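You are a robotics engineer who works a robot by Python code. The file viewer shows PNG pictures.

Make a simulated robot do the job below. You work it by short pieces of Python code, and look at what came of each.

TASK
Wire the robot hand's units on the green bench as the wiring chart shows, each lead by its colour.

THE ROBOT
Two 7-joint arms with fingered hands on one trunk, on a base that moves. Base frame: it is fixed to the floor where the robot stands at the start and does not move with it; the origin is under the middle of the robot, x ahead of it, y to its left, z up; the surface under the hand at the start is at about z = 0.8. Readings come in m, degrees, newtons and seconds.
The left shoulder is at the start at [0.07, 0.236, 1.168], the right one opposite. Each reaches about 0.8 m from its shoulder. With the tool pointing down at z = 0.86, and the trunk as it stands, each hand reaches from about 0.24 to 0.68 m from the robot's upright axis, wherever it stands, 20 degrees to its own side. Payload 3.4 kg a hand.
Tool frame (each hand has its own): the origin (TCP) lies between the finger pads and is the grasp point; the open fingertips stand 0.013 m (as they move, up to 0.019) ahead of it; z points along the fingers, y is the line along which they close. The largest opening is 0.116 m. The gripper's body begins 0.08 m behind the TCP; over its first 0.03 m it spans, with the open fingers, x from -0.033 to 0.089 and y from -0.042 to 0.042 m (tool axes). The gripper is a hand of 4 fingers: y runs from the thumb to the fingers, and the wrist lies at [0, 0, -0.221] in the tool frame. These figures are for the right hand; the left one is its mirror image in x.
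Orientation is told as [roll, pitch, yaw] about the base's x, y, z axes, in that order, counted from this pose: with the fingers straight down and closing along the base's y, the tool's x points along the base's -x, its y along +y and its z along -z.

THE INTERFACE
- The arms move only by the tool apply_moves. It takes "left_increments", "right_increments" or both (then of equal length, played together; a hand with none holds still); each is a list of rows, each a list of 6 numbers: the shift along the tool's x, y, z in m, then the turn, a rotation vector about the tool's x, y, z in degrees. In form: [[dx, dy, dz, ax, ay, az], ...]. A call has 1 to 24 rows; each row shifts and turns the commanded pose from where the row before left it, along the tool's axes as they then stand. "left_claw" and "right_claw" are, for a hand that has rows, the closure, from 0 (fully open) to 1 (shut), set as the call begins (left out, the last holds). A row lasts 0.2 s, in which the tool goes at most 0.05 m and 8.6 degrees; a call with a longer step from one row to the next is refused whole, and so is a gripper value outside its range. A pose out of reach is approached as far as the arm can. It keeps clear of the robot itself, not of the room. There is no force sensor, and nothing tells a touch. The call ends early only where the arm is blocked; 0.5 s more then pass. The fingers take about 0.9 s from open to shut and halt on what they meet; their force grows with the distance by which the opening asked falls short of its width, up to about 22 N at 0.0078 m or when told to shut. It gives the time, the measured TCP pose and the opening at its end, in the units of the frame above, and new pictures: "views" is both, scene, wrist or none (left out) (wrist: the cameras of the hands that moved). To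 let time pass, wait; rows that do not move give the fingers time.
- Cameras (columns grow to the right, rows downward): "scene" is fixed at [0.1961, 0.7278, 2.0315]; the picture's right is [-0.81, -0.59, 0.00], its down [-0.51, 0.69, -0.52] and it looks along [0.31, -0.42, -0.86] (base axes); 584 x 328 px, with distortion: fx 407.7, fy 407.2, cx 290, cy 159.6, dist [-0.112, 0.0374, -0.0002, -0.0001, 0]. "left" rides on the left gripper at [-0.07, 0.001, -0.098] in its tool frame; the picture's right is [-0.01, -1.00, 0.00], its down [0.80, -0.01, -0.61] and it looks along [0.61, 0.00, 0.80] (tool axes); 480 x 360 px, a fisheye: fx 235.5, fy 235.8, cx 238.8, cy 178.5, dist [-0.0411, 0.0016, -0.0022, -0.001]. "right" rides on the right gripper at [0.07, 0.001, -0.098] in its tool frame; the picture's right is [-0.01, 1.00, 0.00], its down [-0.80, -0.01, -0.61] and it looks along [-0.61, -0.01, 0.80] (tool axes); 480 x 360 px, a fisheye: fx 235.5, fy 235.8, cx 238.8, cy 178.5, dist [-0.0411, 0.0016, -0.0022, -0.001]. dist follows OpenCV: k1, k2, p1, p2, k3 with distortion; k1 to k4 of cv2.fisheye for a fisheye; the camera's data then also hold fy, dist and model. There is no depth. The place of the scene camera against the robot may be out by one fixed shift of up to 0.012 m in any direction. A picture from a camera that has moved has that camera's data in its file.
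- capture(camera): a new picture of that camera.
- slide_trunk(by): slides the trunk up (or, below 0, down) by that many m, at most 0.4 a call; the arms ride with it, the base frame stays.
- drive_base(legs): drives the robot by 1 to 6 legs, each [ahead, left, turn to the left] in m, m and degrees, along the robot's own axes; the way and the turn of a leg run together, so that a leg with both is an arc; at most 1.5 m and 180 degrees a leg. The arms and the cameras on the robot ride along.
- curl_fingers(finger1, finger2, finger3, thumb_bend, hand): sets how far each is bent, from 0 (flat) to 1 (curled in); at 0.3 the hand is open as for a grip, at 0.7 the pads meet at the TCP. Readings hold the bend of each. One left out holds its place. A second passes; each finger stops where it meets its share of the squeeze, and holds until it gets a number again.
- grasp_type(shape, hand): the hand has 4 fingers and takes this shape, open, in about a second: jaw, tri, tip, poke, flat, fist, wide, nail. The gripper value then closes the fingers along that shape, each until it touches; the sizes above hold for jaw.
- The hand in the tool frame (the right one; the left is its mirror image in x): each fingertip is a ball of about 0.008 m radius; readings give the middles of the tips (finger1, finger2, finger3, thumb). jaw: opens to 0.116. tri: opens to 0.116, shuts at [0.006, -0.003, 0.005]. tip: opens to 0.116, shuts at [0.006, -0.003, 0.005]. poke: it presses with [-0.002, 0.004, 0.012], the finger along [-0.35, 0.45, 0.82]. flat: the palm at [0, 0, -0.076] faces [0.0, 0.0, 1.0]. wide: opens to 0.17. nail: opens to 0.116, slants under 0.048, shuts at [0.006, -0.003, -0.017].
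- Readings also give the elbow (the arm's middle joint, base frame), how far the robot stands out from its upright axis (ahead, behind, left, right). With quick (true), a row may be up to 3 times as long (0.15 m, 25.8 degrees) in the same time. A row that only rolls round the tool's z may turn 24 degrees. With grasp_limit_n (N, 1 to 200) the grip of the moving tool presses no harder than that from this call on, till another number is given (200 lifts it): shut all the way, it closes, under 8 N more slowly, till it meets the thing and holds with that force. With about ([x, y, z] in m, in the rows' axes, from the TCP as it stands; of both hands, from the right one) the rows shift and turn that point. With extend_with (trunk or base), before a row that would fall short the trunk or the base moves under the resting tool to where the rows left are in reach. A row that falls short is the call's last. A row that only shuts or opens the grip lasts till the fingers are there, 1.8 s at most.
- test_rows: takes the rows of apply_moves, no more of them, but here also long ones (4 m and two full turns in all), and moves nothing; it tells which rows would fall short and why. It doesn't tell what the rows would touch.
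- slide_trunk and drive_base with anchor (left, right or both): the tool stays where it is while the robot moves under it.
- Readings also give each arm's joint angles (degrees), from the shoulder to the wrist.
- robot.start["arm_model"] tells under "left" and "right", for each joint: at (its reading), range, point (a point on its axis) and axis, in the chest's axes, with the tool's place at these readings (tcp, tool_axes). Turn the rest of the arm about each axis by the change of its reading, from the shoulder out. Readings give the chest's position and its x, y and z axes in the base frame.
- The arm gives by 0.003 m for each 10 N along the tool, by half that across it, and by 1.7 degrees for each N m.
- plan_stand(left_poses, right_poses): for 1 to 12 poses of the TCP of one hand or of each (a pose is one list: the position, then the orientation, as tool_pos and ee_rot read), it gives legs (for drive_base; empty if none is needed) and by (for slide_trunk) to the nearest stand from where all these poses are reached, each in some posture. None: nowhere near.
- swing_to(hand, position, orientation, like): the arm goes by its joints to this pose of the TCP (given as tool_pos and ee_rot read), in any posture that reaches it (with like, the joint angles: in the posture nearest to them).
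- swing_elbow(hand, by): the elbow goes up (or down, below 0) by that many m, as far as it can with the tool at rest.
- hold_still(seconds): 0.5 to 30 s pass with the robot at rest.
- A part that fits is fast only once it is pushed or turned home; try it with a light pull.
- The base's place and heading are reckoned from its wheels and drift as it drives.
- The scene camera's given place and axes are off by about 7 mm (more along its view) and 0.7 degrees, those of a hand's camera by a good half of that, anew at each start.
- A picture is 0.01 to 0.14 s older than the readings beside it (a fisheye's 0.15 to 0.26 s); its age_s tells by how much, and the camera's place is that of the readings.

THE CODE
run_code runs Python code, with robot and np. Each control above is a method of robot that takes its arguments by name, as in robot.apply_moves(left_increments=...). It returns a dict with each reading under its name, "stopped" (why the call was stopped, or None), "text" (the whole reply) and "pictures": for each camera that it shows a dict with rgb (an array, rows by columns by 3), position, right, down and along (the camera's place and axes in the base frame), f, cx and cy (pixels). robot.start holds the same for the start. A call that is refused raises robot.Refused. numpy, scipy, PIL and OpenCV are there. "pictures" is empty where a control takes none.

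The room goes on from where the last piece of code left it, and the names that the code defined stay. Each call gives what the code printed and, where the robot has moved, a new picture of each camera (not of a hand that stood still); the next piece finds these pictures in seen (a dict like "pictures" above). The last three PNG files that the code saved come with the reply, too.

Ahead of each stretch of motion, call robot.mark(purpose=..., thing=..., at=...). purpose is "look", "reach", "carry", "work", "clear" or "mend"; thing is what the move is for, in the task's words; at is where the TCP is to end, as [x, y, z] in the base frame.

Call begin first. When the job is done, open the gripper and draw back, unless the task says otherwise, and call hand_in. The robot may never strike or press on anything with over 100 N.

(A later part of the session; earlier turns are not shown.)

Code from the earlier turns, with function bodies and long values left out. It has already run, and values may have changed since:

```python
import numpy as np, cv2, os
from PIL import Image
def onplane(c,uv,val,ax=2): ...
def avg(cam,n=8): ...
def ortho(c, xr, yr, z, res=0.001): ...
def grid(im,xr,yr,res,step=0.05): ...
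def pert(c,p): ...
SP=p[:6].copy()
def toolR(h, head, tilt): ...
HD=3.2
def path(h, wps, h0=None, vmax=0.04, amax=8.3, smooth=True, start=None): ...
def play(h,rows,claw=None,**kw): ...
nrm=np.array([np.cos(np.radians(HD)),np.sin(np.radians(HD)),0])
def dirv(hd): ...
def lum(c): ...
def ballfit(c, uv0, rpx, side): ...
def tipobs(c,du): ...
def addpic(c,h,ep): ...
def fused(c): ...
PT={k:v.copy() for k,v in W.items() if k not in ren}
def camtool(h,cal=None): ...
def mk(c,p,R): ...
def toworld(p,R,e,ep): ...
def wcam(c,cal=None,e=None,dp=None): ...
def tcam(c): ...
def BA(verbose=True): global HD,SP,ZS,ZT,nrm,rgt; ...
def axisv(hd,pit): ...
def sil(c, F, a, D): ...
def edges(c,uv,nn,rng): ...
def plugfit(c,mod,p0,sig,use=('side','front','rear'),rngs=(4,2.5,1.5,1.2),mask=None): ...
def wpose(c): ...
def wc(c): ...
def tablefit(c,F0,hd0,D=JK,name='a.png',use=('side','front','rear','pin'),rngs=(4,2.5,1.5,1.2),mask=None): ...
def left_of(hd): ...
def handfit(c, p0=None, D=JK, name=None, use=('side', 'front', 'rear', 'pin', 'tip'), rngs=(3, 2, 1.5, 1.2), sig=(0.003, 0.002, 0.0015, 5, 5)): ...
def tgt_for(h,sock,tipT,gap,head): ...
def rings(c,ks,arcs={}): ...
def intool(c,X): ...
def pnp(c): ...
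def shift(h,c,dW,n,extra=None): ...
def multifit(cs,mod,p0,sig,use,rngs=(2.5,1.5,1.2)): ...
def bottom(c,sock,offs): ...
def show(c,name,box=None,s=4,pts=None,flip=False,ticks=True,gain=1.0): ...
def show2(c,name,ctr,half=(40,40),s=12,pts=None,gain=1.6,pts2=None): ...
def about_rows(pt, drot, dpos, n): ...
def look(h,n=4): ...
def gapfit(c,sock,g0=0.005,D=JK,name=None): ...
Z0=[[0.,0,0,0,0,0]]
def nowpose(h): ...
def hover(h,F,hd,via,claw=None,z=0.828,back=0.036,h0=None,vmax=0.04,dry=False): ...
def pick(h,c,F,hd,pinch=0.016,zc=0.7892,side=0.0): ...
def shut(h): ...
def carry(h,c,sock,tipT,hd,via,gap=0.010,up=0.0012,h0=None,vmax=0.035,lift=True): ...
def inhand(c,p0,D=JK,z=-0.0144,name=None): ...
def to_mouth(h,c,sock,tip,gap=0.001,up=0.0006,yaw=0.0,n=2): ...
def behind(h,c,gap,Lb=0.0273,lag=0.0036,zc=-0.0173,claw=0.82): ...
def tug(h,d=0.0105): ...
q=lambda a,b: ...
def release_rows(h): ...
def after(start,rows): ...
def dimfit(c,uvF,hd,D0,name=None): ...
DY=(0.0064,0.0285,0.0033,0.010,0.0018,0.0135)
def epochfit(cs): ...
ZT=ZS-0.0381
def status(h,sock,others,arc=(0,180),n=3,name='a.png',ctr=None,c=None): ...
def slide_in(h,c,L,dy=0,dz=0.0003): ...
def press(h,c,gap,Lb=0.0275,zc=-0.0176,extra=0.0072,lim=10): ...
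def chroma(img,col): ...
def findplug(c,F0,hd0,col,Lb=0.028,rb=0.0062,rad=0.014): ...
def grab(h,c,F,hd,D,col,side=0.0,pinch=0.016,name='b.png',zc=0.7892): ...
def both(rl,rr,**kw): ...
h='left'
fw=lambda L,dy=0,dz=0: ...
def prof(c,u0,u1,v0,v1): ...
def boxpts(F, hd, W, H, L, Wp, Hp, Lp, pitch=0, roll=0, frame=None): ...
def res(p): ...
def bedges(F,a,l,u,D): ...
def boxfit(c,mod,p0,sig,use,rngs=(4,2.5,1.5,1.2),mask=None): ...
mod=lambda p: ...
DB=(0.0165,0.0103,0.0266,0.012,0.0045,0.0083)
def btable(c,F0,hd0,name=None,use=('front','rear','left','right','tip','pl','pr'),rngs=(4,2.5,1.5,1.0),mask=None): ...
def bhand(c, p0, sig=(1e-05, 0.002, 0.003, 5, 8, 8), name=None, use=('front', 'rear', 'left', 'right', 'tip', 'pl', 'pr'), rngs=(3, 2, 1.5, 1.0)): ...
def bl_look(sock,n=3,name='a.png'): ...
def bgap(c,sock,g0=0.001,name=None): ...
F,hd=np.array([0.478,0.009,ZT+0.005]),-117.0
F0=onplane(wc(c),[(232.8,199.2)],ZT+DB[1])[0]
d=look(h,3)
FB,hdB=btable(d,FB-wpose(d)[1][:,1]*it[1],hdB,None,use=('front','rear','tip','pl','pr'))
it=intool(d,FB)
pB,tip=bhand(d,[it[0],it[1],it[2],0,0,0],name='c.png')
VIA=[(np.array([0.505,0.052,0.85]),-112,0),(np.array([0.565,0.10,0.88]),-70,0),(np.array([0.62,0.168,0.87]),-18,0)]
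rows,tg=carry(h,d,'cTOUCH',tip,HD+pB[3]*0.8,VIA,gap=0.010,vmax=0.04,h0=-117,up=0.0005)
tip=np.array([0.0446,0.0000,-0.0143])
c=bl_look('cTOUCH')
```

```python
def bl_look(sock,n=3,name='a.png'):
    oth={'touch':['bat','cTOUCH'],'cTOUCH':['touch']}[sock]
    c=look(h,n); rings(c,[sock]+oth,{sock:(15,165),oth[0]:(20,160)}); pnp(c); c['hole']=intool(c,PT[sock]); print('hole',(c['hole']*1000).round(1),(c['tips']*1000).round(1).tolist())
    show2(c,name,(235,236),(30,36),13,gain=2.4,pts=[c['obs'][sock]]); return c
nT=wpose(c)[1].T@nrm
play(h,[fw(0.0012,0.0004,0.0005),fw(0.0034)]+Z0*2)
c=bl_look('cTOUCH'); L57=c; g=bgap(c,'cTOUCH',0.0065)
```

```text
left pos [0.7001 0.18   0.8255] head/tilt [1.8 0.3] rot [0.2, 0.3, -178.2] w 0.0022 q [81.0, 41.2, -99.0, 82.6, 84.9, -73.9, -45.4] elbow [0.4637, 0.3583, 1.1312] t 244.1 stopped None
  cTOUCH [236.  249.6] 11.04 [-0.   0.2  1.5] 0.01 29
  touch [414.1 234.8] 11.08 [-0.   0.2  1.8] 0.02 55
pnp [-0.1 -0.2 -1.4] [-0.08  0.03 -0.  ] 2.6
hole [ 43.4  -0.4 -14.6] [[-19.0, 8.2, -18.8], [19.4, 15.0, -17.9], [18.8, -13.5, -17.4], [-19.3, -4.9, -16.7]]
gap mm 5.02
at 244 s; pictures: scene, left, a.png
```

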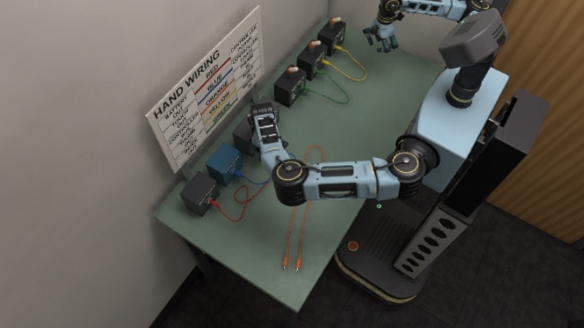

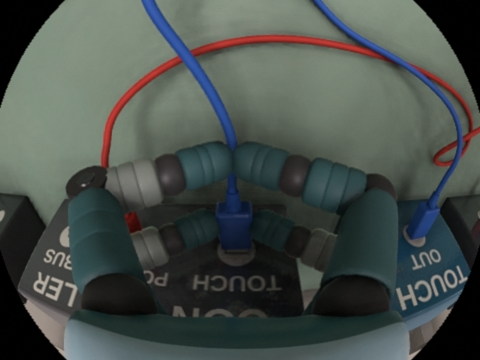

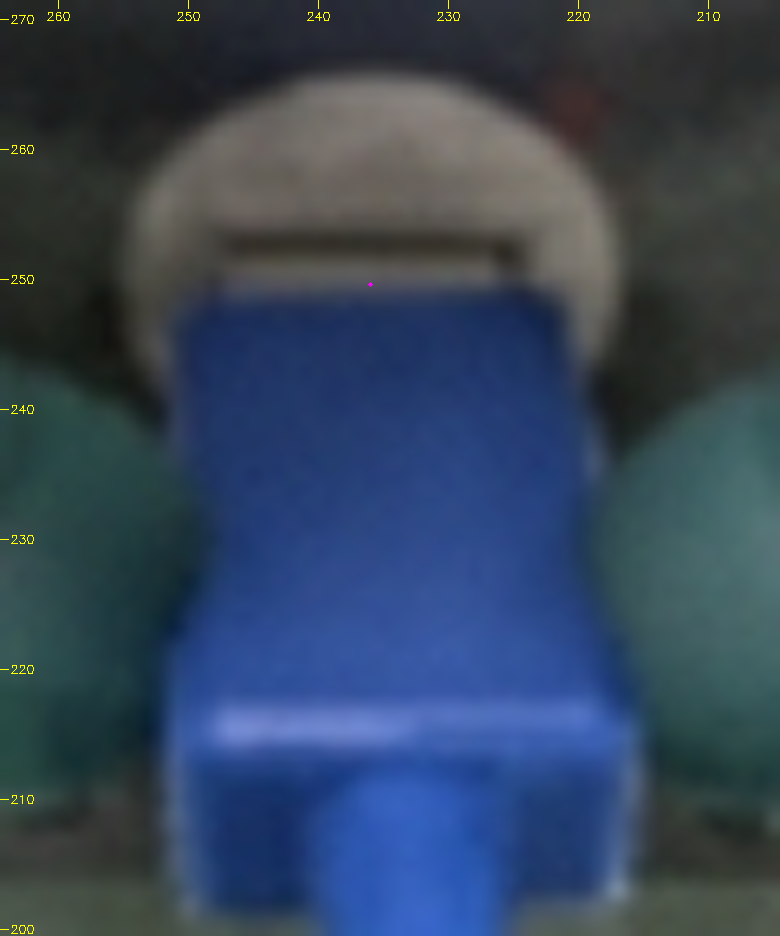

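```python
play(h,[fw(0.004,-0.0005,0.0003),fw(0.004),fw(0.004)]+Z0,claw=1.0,grasp_limit_n=17)
play(h,Z0,claw=1.0,grasp_limit_n=8)
c=bl_look('cTOUCH',name='b.png'); L58=c; g=bgap(c,'cTOUCH',0.001,name='a.png')
```

```text
left pos [0.7074 0.1808 0.8236] head/tilt [1.6 0.4] rot [0.4, 0.4, -178.4] w 0.0017 q [83.1, 39.6, -101.5, 79.8, 87.4, -73.0, -47.1] elbow [0.4664, 0.3506, 1.1324] t 245.0 stopped None
left pos [0.708  0.1801 0.8248] head/tilt [1.6 0.5] rot [0.4, 0.5, -178.4] w 0.0017 q [83.1, 39.6, -101.5, 79.8, 87.4, -72.9, -47.0] elbow [0.4704, 0.351, 1.1339] t 245.8 stopped None
  cTOUCH [234.8 241.2] 10.89 [-0.   0.2  0.9] 0.06 14
  touch [418.6 226.9] 11.19 [-0.   0.5  0.8] 0.04 51
pnp [ 0.  -0.2 -0.8] [-0.02  0.01 -0.03] 0.9
hole [ 35.3   0.3 -14.6] [[-19.1, 8.4, -17.1], [18.7, 15.2, -17.9], [19.2, -13.1, -18.5], [-19.2, -5.6, -18.0]]
gap mm 1.09
at 246 s; pictures: scene, left, b.png, a.png
```

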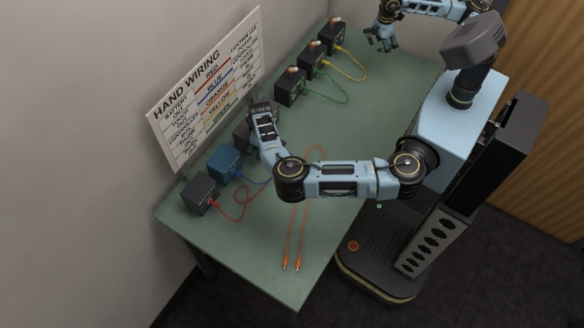

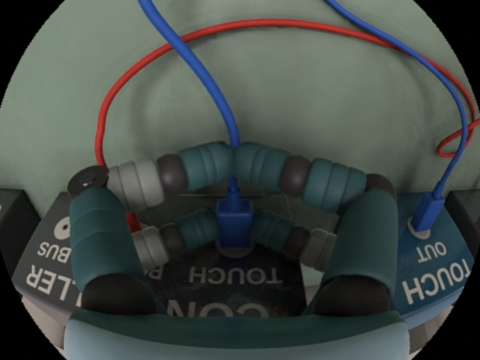

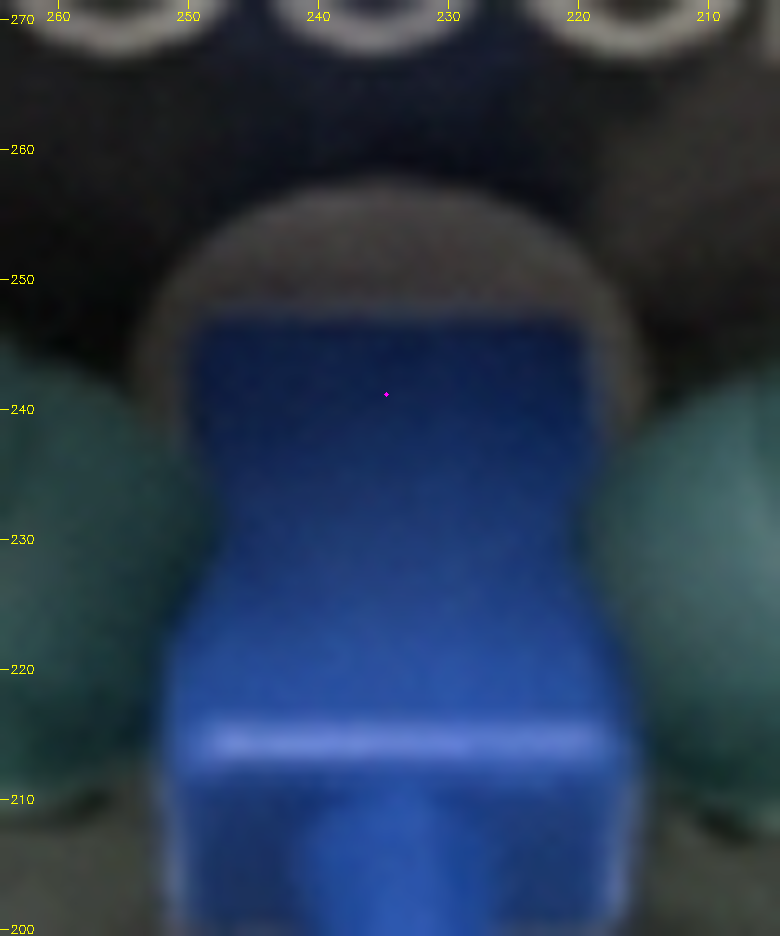

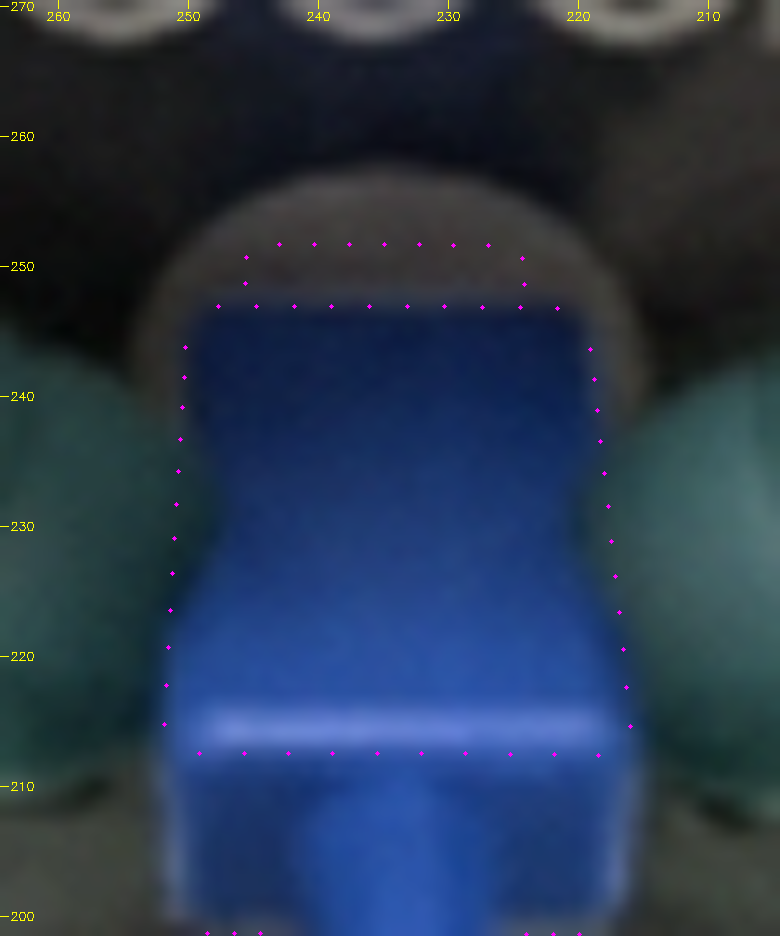

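```python
play(h,[fw(0.0025)]+Z0,claw=1.0,grasp_limit_n=18)
c=bl_look('cTOUCH',name='b.png'); L59=c; g=bgap(c,'cTOUCH',0.001,name='a.png')
play(h,[fw(-0.0036)]*3+Z0*2,claw=1.0,grasp_limit_n=5)
c=bl_look('cTOUCH',name='b.png'); L60=c; g=bgap(c,'cTOUCH',0.001,name='b.png')
S=pert(avg('scene',6),SP)
xr,yr=(0.30,0.80),(-0.25,0.56)
Image.fromarray(grid(ortho(S,xr,yr,ZT+0.005,0.0007),xr,yr,0.0007)).save('c.png')
```

```text
left pos [0.7082 0.1799 0.8238] head/tilt [1.6 0.5] rot [0.4, 0.5, -178.4] w 0.001 q [83.0, 39.3, -101.5, 79.2, 87.4, -72.9, -47.3] elbow [0.4695, 0.3516, 1.1319] t 246.4 stopped None
  cTOUCH [235.  240.7] 11.07 [ 0.  -0.4 -0.5] 0.02 15
  touch [419.5 226.6] 11.29 [-0.1  1.4 -0.4] 0.08 52
pnp [ 1.1  0.4 -0.4] [-0.05  0.01 -0.05] 2.1
hole [ 34.6   0.2 -14.8] [[-18.4, 6.6, -17.8], [19.0, 14.0, -18.2], [19.2, -13.0, -19.4], [-18.6, -4.2, -17.7]]
gap mm 0.77
left pos [0.7057 0.1791 0.8249] head/tilt [1.6 0.2] rot [0.3, 0.2, -178.4] w 0.0011 q [83.2, 40.5, -101.3, 81.6, 87.0, -73.3, -46.0] elbow [0.4663, 0.354, 1.1347] t 248.1 stopped None
  cTOUCH [235.3 241.8] 11.13 [ 0.  -0.3 -0. ] 0.01 16
  touch [418.  227.7] 11.52 [-0.1  1.5  0.1] 0.02 51
pnp [ 1.   0.3 -0.7] [-0.06  0.02 -0.06] 2.5
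hole [ 36.7  -0.  -14.1] [[-19.0, 7.7, -16.9], [19.3, 15.3, -18.5], [18.8, -15.1, -17.3], [-18.7, -5.5, -17.3]]
gap mm 0.54
at 248 s; pictures: scene, a.png, b.png, c.png
```

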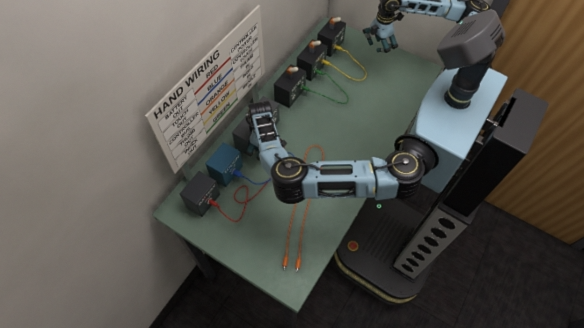

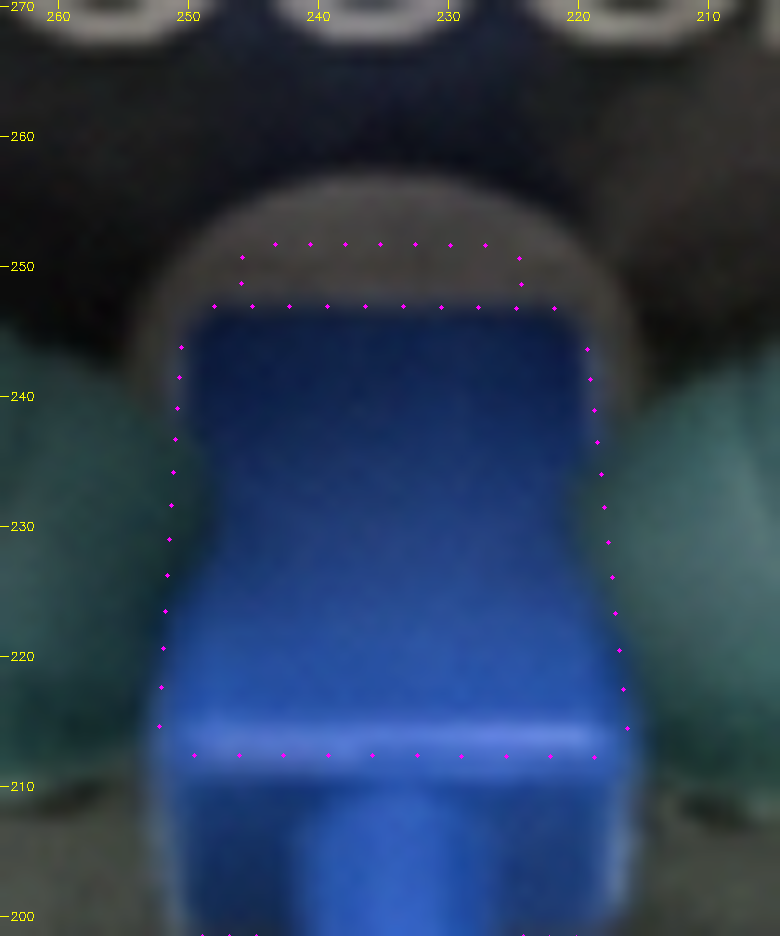

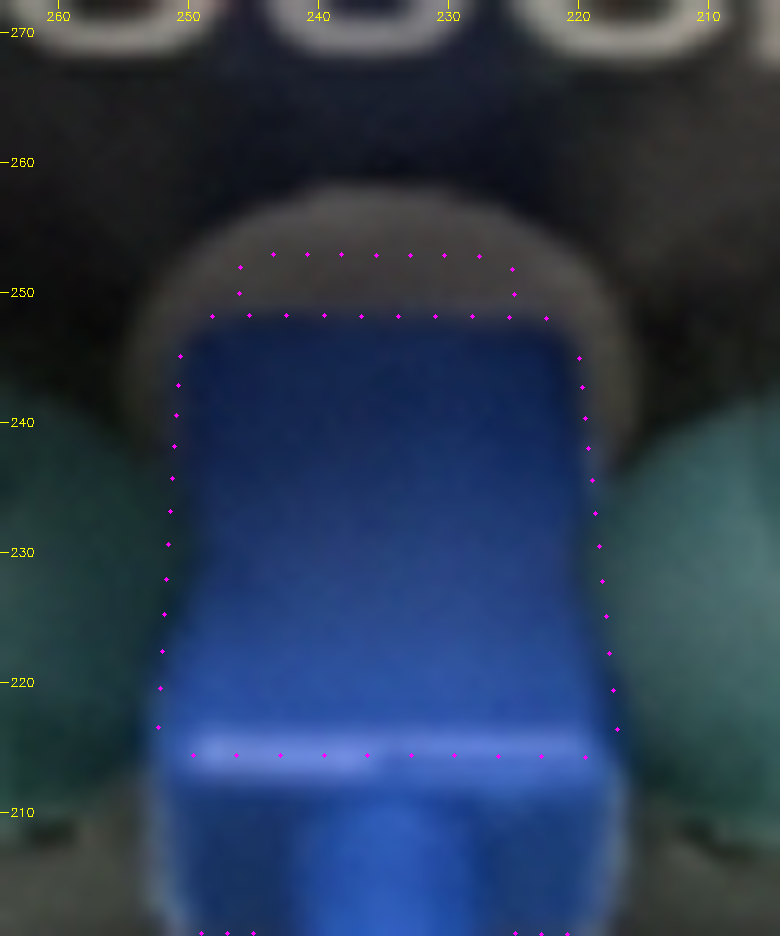

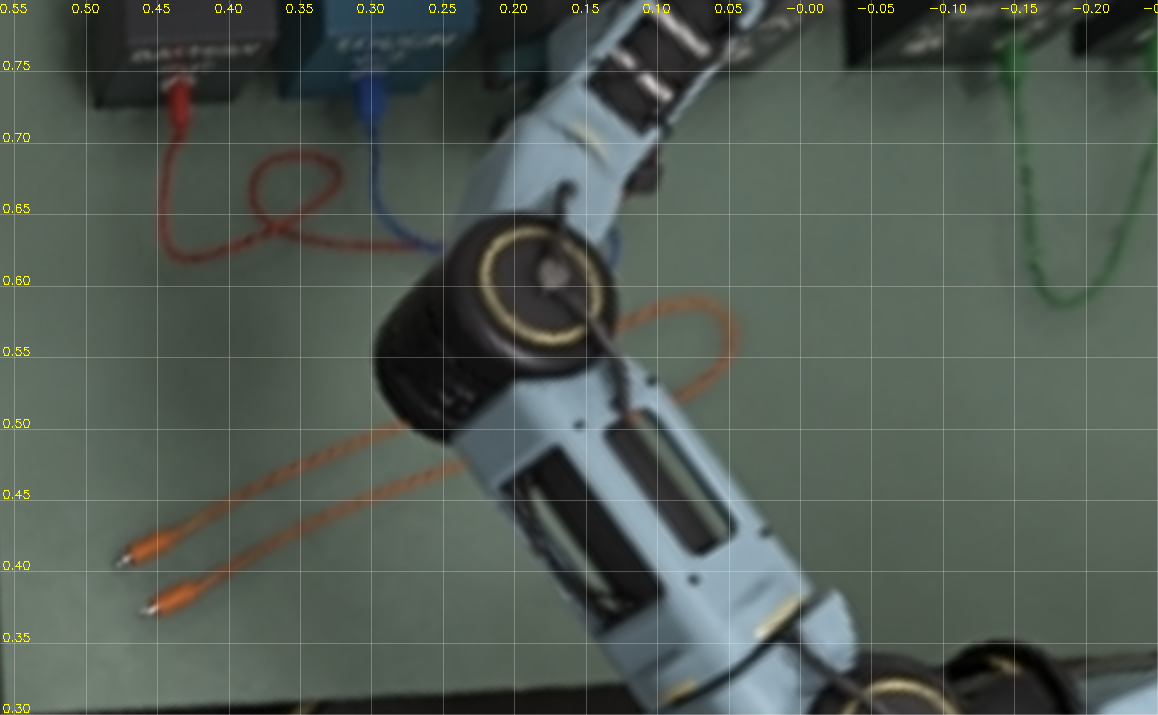

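```python
RELAY=np.array([0.462,-0.175,0.7935]); HR=-35.0
for hh_,nm in [('right','right')]:
    rows=path('right',[(RELAY+[0,0,0.1],HR,0),(RELAY,HR,0)],start=nowpose('right'),h0=69); print(len(rows)); print(robot.test_rows(right_increments=rows)['text'][:200])
robot.mark(purpose='clear',thing="blue plug in CONTROLLER TOUCH",at=[0.68,0.176,0.875])
play(h,Z0+[[-0.001,0.001,-0.002,0,0,0],[-0.003,0.001,-0.008,0,0,0],[-0.008,0.001,-0.02,0,0,0],[-0.010,0,-0.025,0,0,0]],claw=0.64)
robot.mark(purpose='reach',thing="orange lead's first plug",at=[0.427,0.433,0.79])
F,hd=np.array([0.410,0.468,ZT+0.0063]),115.0
rows,tg=hover(h,F,hd,[(np.array([0.60,0.27,0.915]),35,0),(np.array([0.46,0.41,0.89]),100,0)],h0=0,vmax=0.045,z=0.828)
play(h,rows+Z0,claw=0.78)
c=look(h,4); L61=c
F,hd=findplug(c,F,hd,'orange',Lb=DY[1],rb=DY[0]); F,hd=tablefit(c,F-0.003*dirv(hd),hd,D=DY,name='a.png'); print((intool(c,F)*1000).round(1))
S=pert(avg('scene',6),SP)
xr,yr=(0.30,0.80),(-0.50,0.56)
Image.fromarray(grid(ortho(S,xr,yr,ZT+0.005,0.0008),xr,yr,0.0008)).save('c.png')
```

```text
15
right hand would fall short: row 12, 13 (row 12: joint 6, 7 at its end (1 is at the shoulder); short by 0.02 m and 8.0 degrees; another posture of the arm reaches the last pose; with extend_with the r
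left pos [0.6826 0.1772 0.8788] head/tilt [1.6 0.3] rot [0.3, 0.3, -178.4] w 0.0416 q [88.1, 46.1, -98.5, 92.5, 88.1, -79.7, -41.5] elbow [0.4525, 0.3779, 1.1558] t 250.4 stopped None
16 rows
every row is in reach
left fingertips at the last pose, as now bent (base frame): [[0.461, 0.425, 0.845], [0.445, 0.46, 0.844], [0.396, 0.437, 0.845], [0.412, 0.402, 0.845]]
left pos [0.4299 0.4314 0.8305] head/tilt [114.6   0.3] rot [-0.5, 0.3, -65.4] w 0.0252 q [84.6, 115.6, -109.2, 124.9, 77.7, -69.6, 35.9] elbow [0.149, 0.4574, 1.1659] t 254.8 stopped None
found 2411 [0.4105 0.4717 0.807 ] 115.0
plug [  0.4106   0.4699 115.6998] [1.00e-04 1.00e-04 4.21e-01]
[39.   1.7 23.5]
at 255 s; pictures: scene, left, a.png, c.png
```

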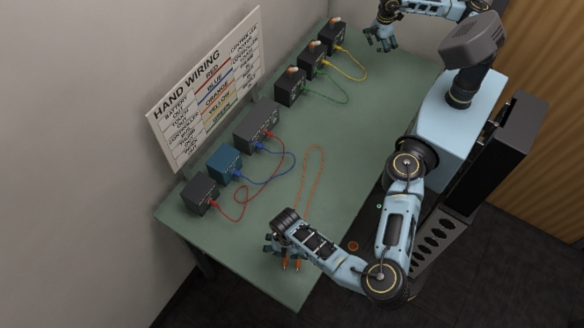

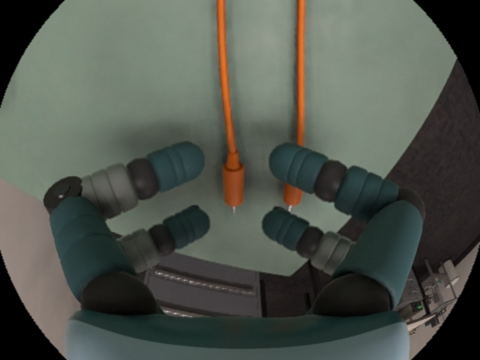

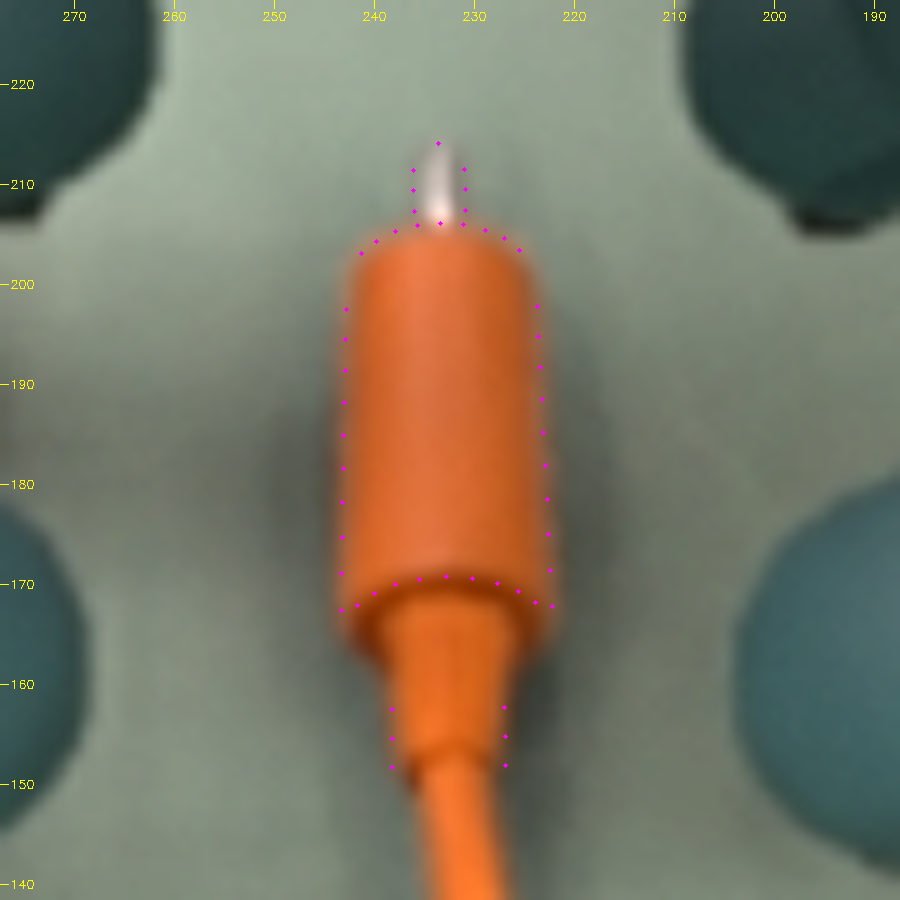

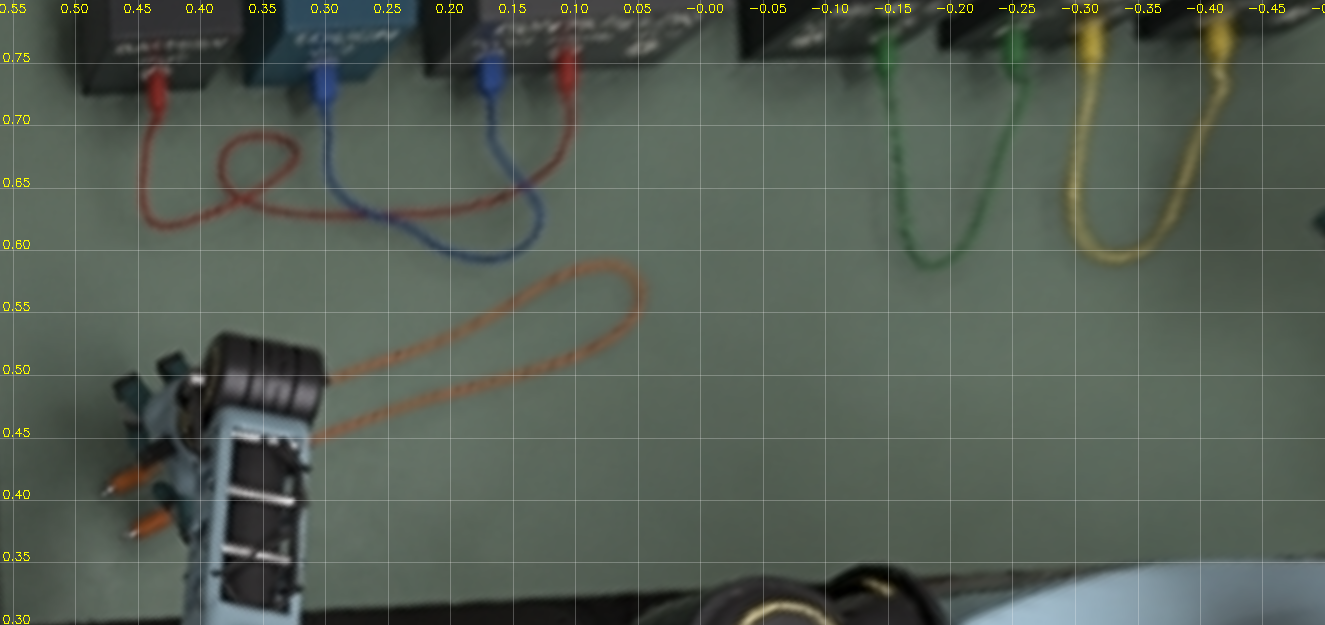

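```python
tgT=tgt_for('right','thIN',np.array([-0.048,0,-0.0146]),-0.014,HD); print(tgT)
for pos in [(0.46,-0.175),(0.50,-0.175),(0.52,-0.12),(0.50,-0.25),(0.53,-0.26)]:
    for hr in [-15,3,20]:
        P=np.array([*pos,0.789])
        rows=path('right',[(P+[0,0,0.1],hr,0),(P,hr,0)],start=nowpose('right'),h0=69,vmax=0.06,amax=15)
        rows+=path('right',[(P+[0,0,0.09],hr,0),(tgT+[-0.12,0.02,0.06],HD,0),(tgT-0.05*nrm,HD,0),(tgT,HD,0)],start=(P,toolR('right',hr,0)),vmax=0.06)
        t=robot.test_rows(right_increments=rows[:24])['text'].split('\n')[0]
        rl=path('left',[(np.array([0.50,0.38,0.98]),95,0),(np.array([0.60,0.15,1.08]),55,0),(np.array([0.57,-0.08,1.0]),hr+10,0),(P+[0,0,0.05],hr,0),(P,hr,0)],start=nowpose('left'),h0=115,vmax=0.047)
        t2=robot.test_rows(left_increments=rl[:24])['text'].split('\n')[0]
        print(pos,hr,len(rows),t[:130],'|',len(rl),t2[:130])
```

```text
[ 0.73922    -0.44418435  0.8241069 ]
(0.46, -0.175) -15 16 every row is in reach | 21 every row is in reach
(0.46, -0.175) 3 15 every row is in reach | 20 every row is in reach
(0.46, -0.175) 20 15 every row is in reach | 20 every row is in reach
(0.5, -0.175) -15 15 every row is in reach | 21 every row is in reach
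(0.5, -0.175) 3 14 every row is in reach | 20 every row is in reach
(0.5, -0.175) 20 13 every row is in reach | 20 every row is in reach
(0.52, -0.12) -15 16 every row is in reach | 21 every row is in reach
(0.52, -0.12) 3 15 every row is in reach | 19 every row is in reach
(0.52, -0.12) 20 15 every row is in reach | 19 every row is in reach
(0.5, -0.25) -15 14 every row is in reach | 22 left hand would fall short: row 21, 22 (row 21: joint 2 at its end (1 is at the shoulder); short by 0.023 m and 1.0 degrees; no cl
(0.5, -0.25) 3 13 every row is in reach | 21 left hand would fall short: row 20, 21 (row 20: joint 2 at its end (1 is at the shoulder); short by 0.023 m and 1.0 degrees; no cl
(0.5, -0.25) 20 12 every row is in reach | 21 left hand would fall short: row 20, 21 (row 20: joint 2 at its end (1 is at the shoulder); short by 0.023 m and 1.0 degrees; no cl
(0.53, -0.26) -15 14 every row is in reach | 22 left hand would fall short: row 21, 22 (row 21: the arm would meet the robot's body; short by 0.04 m and 1.0 degrees; no clear pos
(0.53, -0.26) 3 13 every row is in reach | 21 left hand would fall short: row 20, 21 (row 20: the arm would meet the robot's body; short by 0.04 m and 1.0 degrees; no clear pos
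(0.53, -0.26) 20 12 every row is in reach | 21 left hand would fall short: row 20, 21 (row 20: the arm would meet the robot's body; short by 0.041 m and 1.0 degrees; no clear po
at 255 s; pictures: scene
```

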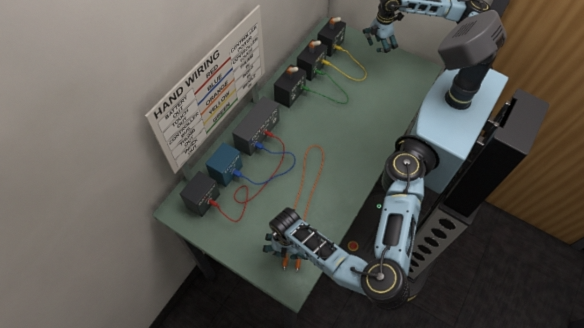

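```python
RELAY=np.array([0.49,-0.16,0.7935]); HR=6.0
def orange_rows(start):
    pw,Rw=start
    rows=[[0,0,-0.008,0,0,0]]*2
    rows+=path('left',[(pw+[0.015,-0.005,0.10],113,0),(np.array([0.54,0.33,1.06]),88,0),(np.array([0.63,0.12,1.13]),52,0),(np.array([0.56,-0.10,1.05]),20,0),(np.array([0.445,-0.165,0.90]),HR,0),(np.array([0.455,-0.164,0.822]),HR,0),(RELAY+[-0.004,0,0.012],HR,0)],start=(pw+[0,0,0.0145],Rw),h0=115,vmax=0.049)
    rows+=[[0.003,0,0.008,0,0,0],[0.001,0,0.004,0,0,0]]
    return rows
rl=orange_rows((np.array([0.426,0.437,0.792]),toolR('left',115.7,0))); print(len(rl))
chk_rows=path('left',[(np.array([0.44,0.43,0.89]),113,0),(np.array([0.54,0.33,1.06]),88,0),(np.array([0.63,0.12,1.13]),52,0),(np.array([0.56,-0.10,1.05]),20,0),(np.array([0.445,-0.165,0.90]),HR,0),(np.array([0.455,-0.164,0.822]),HR,0),(RELAY,HR,0)],start=nowpose('left'),h0=115,vmax=0.06)
t=robot.test_rows(left_increments=chk_rows[:24])['text']; print(len(chk_rows),t[:300])
assert t.startswith('every row')
d=pick(h,c,F,hd,pinch=0.017,zc=0.7888)
F1,hd1=findplug(d,F,hd,'orange',Lb=DY[1],rb=DY[0],rad=0.008); F1,hd1=tablefit(d,F1-0.003*dirv(hd1),hd1,D=DY,name='c.png'); it=intool(d,F1); print('before shut',(it*1000).round(1)); L62=d
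assert abs(it[1])<0.004 and 0.030<it[0]<0.041 and it[2]<-0.0135
robot.mark(purpose='carry',thing="orange lead's first plug, to where the right hand can take it",at=[0.49,-0.163,0.794])
play(h,[[0,0,-0.0008,0,0,0]]+Z0*3,claw=1.0,grasp_limit_n=5)
d=look(h,1); print('shut',d['tips'].tolist(),wpose(d)[0].round(4)); L63=d
assert 0.022<abs(d['tips'][1,1]-d['tips'][2,1])<0.0285
play(h,orange_rows(wpose(d))+Z0,claw=1.0,grasp_limit_n=4)
c=look(h,2); L64=c; print((c['tips']*1000).round(1).tolist(),wpose(c)[0].round(4)); show2(c,'a.png',(235,215),(45,55),9)
```

```text
26
18 every row is in reach
left fingertips at the last pose, as now bent (base frame): [[0.475, -0.186, 0.812], [0.513, -0.182, 0.811], [0.508, -0.14, 0.811], [0.471, -0.144, 0.81]]
left pos [0.43   0.434  0.7915] head/tilt [115.7   0.2] rot [0.4, 0.2, -64.3] w 0.0255 q [83.9, 112.1, -116.0, 120.9, 74.2, -61.6, 38.0] elbow [0.1635, 0.4631, 1.1599] t 256.3 stopped None
down [[-0.019, 0.0212, -0.0181], [0.0195, 0.0211, -0.0175], [0.02, -0.02, -0.0184], [-0.0192, -0.0198, -0.0181]] [0.4263 0.4373 0.7916]
found 2422 [0.4087 0.4721 0.807 ] 115.69981448898318
plug [  0.41     0.4686 115.991 ] [1.000e-04 1.000e-04 3.669e-01]
before shut [ 35.4  -0.8 -15.3]
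left pos [0.4301 0.4343 0.7912] head/tilt [ 1.156e+02 -1.000e-01] rot [0.4, -0.1, -64.4] w 0.0024 q [83.9, 112.3, -116.0, 120.9, 74.4, -61.5, 37.8] elbow [0.1635, 0.4634, 1.1616] t 257.8 stopped None
shut [[-0.0189, 0.0077, -0.0168], [0.02, 0.0127, -0.017], [0.0192, -0.0144, -0.0176], [-0.0184, -0.0061, -0.0182]] [0.4254 0.4369 0.7921]
left pos [ 0.4881 -0.1624  0.7943] head/tilt [ 5.5 -0.2] rot [0.1, -0.2, -174.5] w 0.0019 q [81.8, -9.9, -110.6, 86.2, 82.9, -70.3, 14.5] elbow [0.5034, 0.1271, 1.1245] t 265.5 stopped None
[[-18.9, 7.7, -16.8], [18.7, 12.2, -17.2], [18.6, -11.7, -17.9], [-18.0, -7.2, -18.1]] [ 0.4879 -0.1594  0.7946]
at 266 s; pictures: scene, left, c.png, a.png
```

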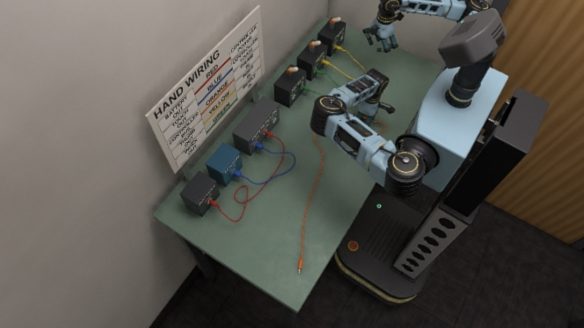

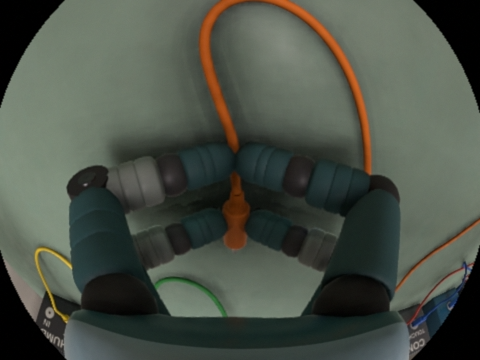

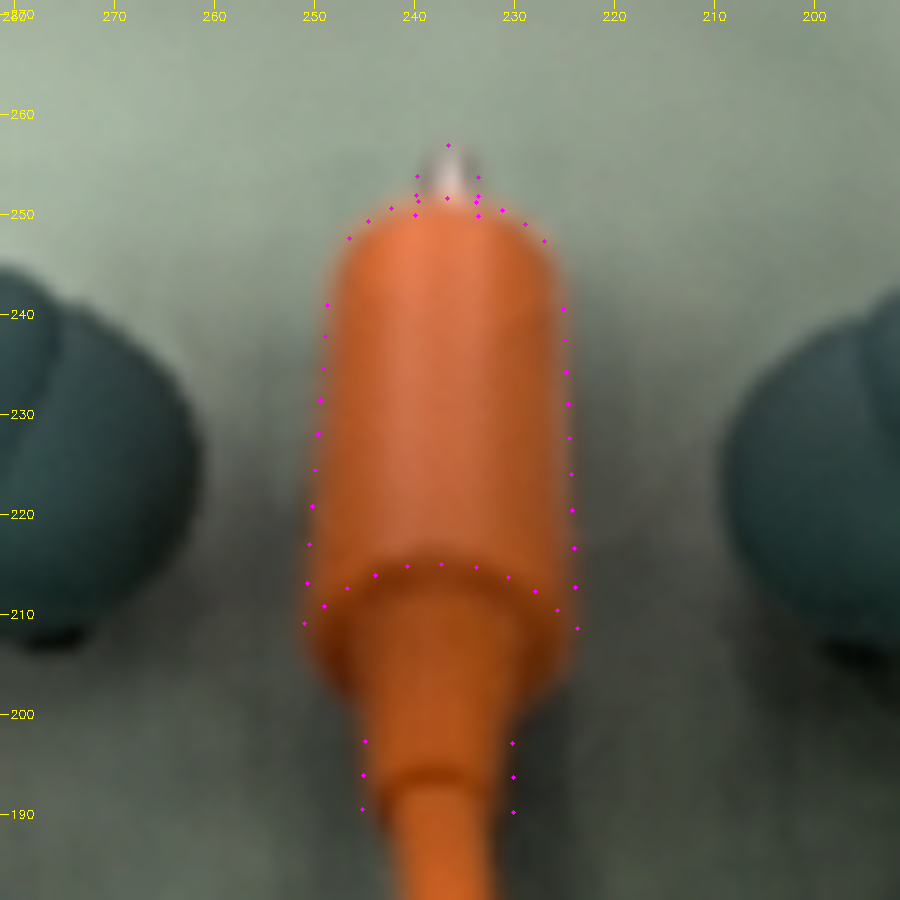

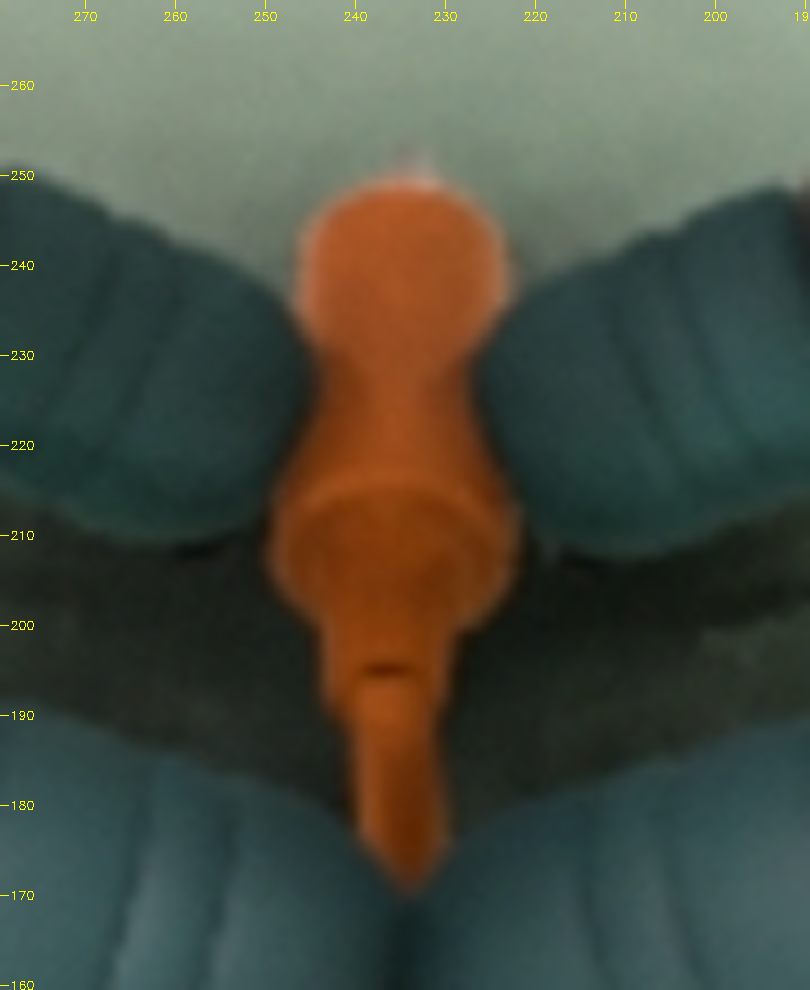

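```python
robot.mark(purpose='clear',thing="orange lead's first plug",at=[0.488,-0.16,0.84])
play('left',[[0,0,0.0008,0,0,0]]+Z0+[[0,0,-0.004,0,0,0],[0,0,-0.016,0,0,0],[0,-0.003,-0.025,0,0,0]],claw=0.78)
robot.mark(purpose='reach',thing="orange lead's second plug (left hand) and first plug (right hand)",at=[0.395,0.415,0.79])
F2o,hd2o=np.array([0.375,0.451,ZT+0.0063]),117.0
rl,tgl=hover('left',F2o,hd2o,[(np.array([0.505,-0.08,0.92]),20,0),(np.array([0.52,0.22,0.93]),72,0),(np.array([0.41,0.39,0.885]),110,0)],h0=6,vmax=0.047,z=0.828)
F1o,hd1o=np.array([0.4879,-0.1594,ZT+0.0063])+0.036*dirv(5),4.0
rr,tgr=hover('right',F1o,hd1o,[(np.array([0.53,-0.25,0.93]),28,0)],h0=69,vmax=0.04,z=0.828)
rr=Z0*max(4,len(rl)-len(rr))+rr
print(len(rl),len(rr))
both(rl+Z0,rr+Z0)
cl=look('left',4); L65=cl; cr=look('right',4); RO1=cr
F2o,hd2o=findplug(cl,F2o,hd2o,'orange',Lb=DY[1],rb=DY[0]); F2o,hd2o=tablefit(cl,F2o-0.003*dirv(hd2o),hd2o,D=DY,name='a.png'); print((intool(cl,F2o)*1000).round(1))
F1o,hd1o=findplug(cr,F1o,hd1o,'orange',Lb=DY[1],rb=DY[0]); F1o,hd1o=tablefit(cr,F1o-0.003*dirv(hd1o),hd1o,D=DY,name='b.png'); print((intool(cr,F1o)*1000).round(1))
S=pert(avg('scene',6),SP)
Image.fromarray(grid(ortho(S,xr,yr,ZT+0.005,0.0008),xr,yr,0.0008)).save('c.png')
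```

```text
left pos [ 0.4876 -0.1598  0.8377] head/tilt [ 5.5 -0.1] rot [0.2, -0.1, -174.5] w 0.0258 q [87.2, -7.8, -106.5, 91.3, 86.7, -73.6, 15.7] elbow [0.5077, 0.1339, 1.1476] t 268.5 stopped None
16 rows
every row is in reach
left fingertips at the last pose, as now bent (base frame): [[0.423, 0.41, 0.846], [0.406, 0.444, 0.847], [0.368, 0.425, 0.846], [0.385, 0.392, 0.846]]
10 rows
right hand would fall short: row 6, 7, 8, 9 (row 6: the arm would meet the other arm; short by 0.009 m and 2.0 degrees; the last pose is in reach with the trunk moved by 0.25 m; with extend_with the robot looks for a place from which the rows are in reach)
right fingertips at the last pose, as now bent (base frame): [[0.466, -0.142, 0.847], [0.504, -0.139, 0.847], [0.507, -0.181, 0.847], [0.469, -0.183, 0.847]]
16 16
left pos [0.3948 0.4206 0.8301] head/tilt [116.7   0. ] rot [0.2, 0.0, -63.3] w 0.0258 q [96.6, 127.3, -118.7, 131.8, 70.7, -75.4, 35.0] elbow [0.1015, 0.4327, 1.1365] t 272.9 stopped None
right pos [ 0.4871 -0.1615  0.8308] head/tilt [3.9 0. ] rot [-0.1, 0.0, 3.9] w 0.0255 q [42.1, 45.6, -67.9, 131.1, -123.8, 99.3, 162.1] elbow [0.3875, -0.4484, 1.0219] t 272.9 stopped None
found 2450 [0.3664 0.4511 0.807 ] 117.0
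plug [  0.367    0.4497 115.9931] [1.000e-04 1.000e-04 4.225e-01]
[34.2 -9.  23.4]
found 2348 [ 0.5264 -0.1601  0.807 ] 8.0
plug [ 0.5249 -0.1594 10.8765] [2.000e-04 1.000e-04 3.672e-01]
[-37.7  -3.4  22.7]
at 273 s; pictures: scene, right, left, a.png, b.png, c.png
```

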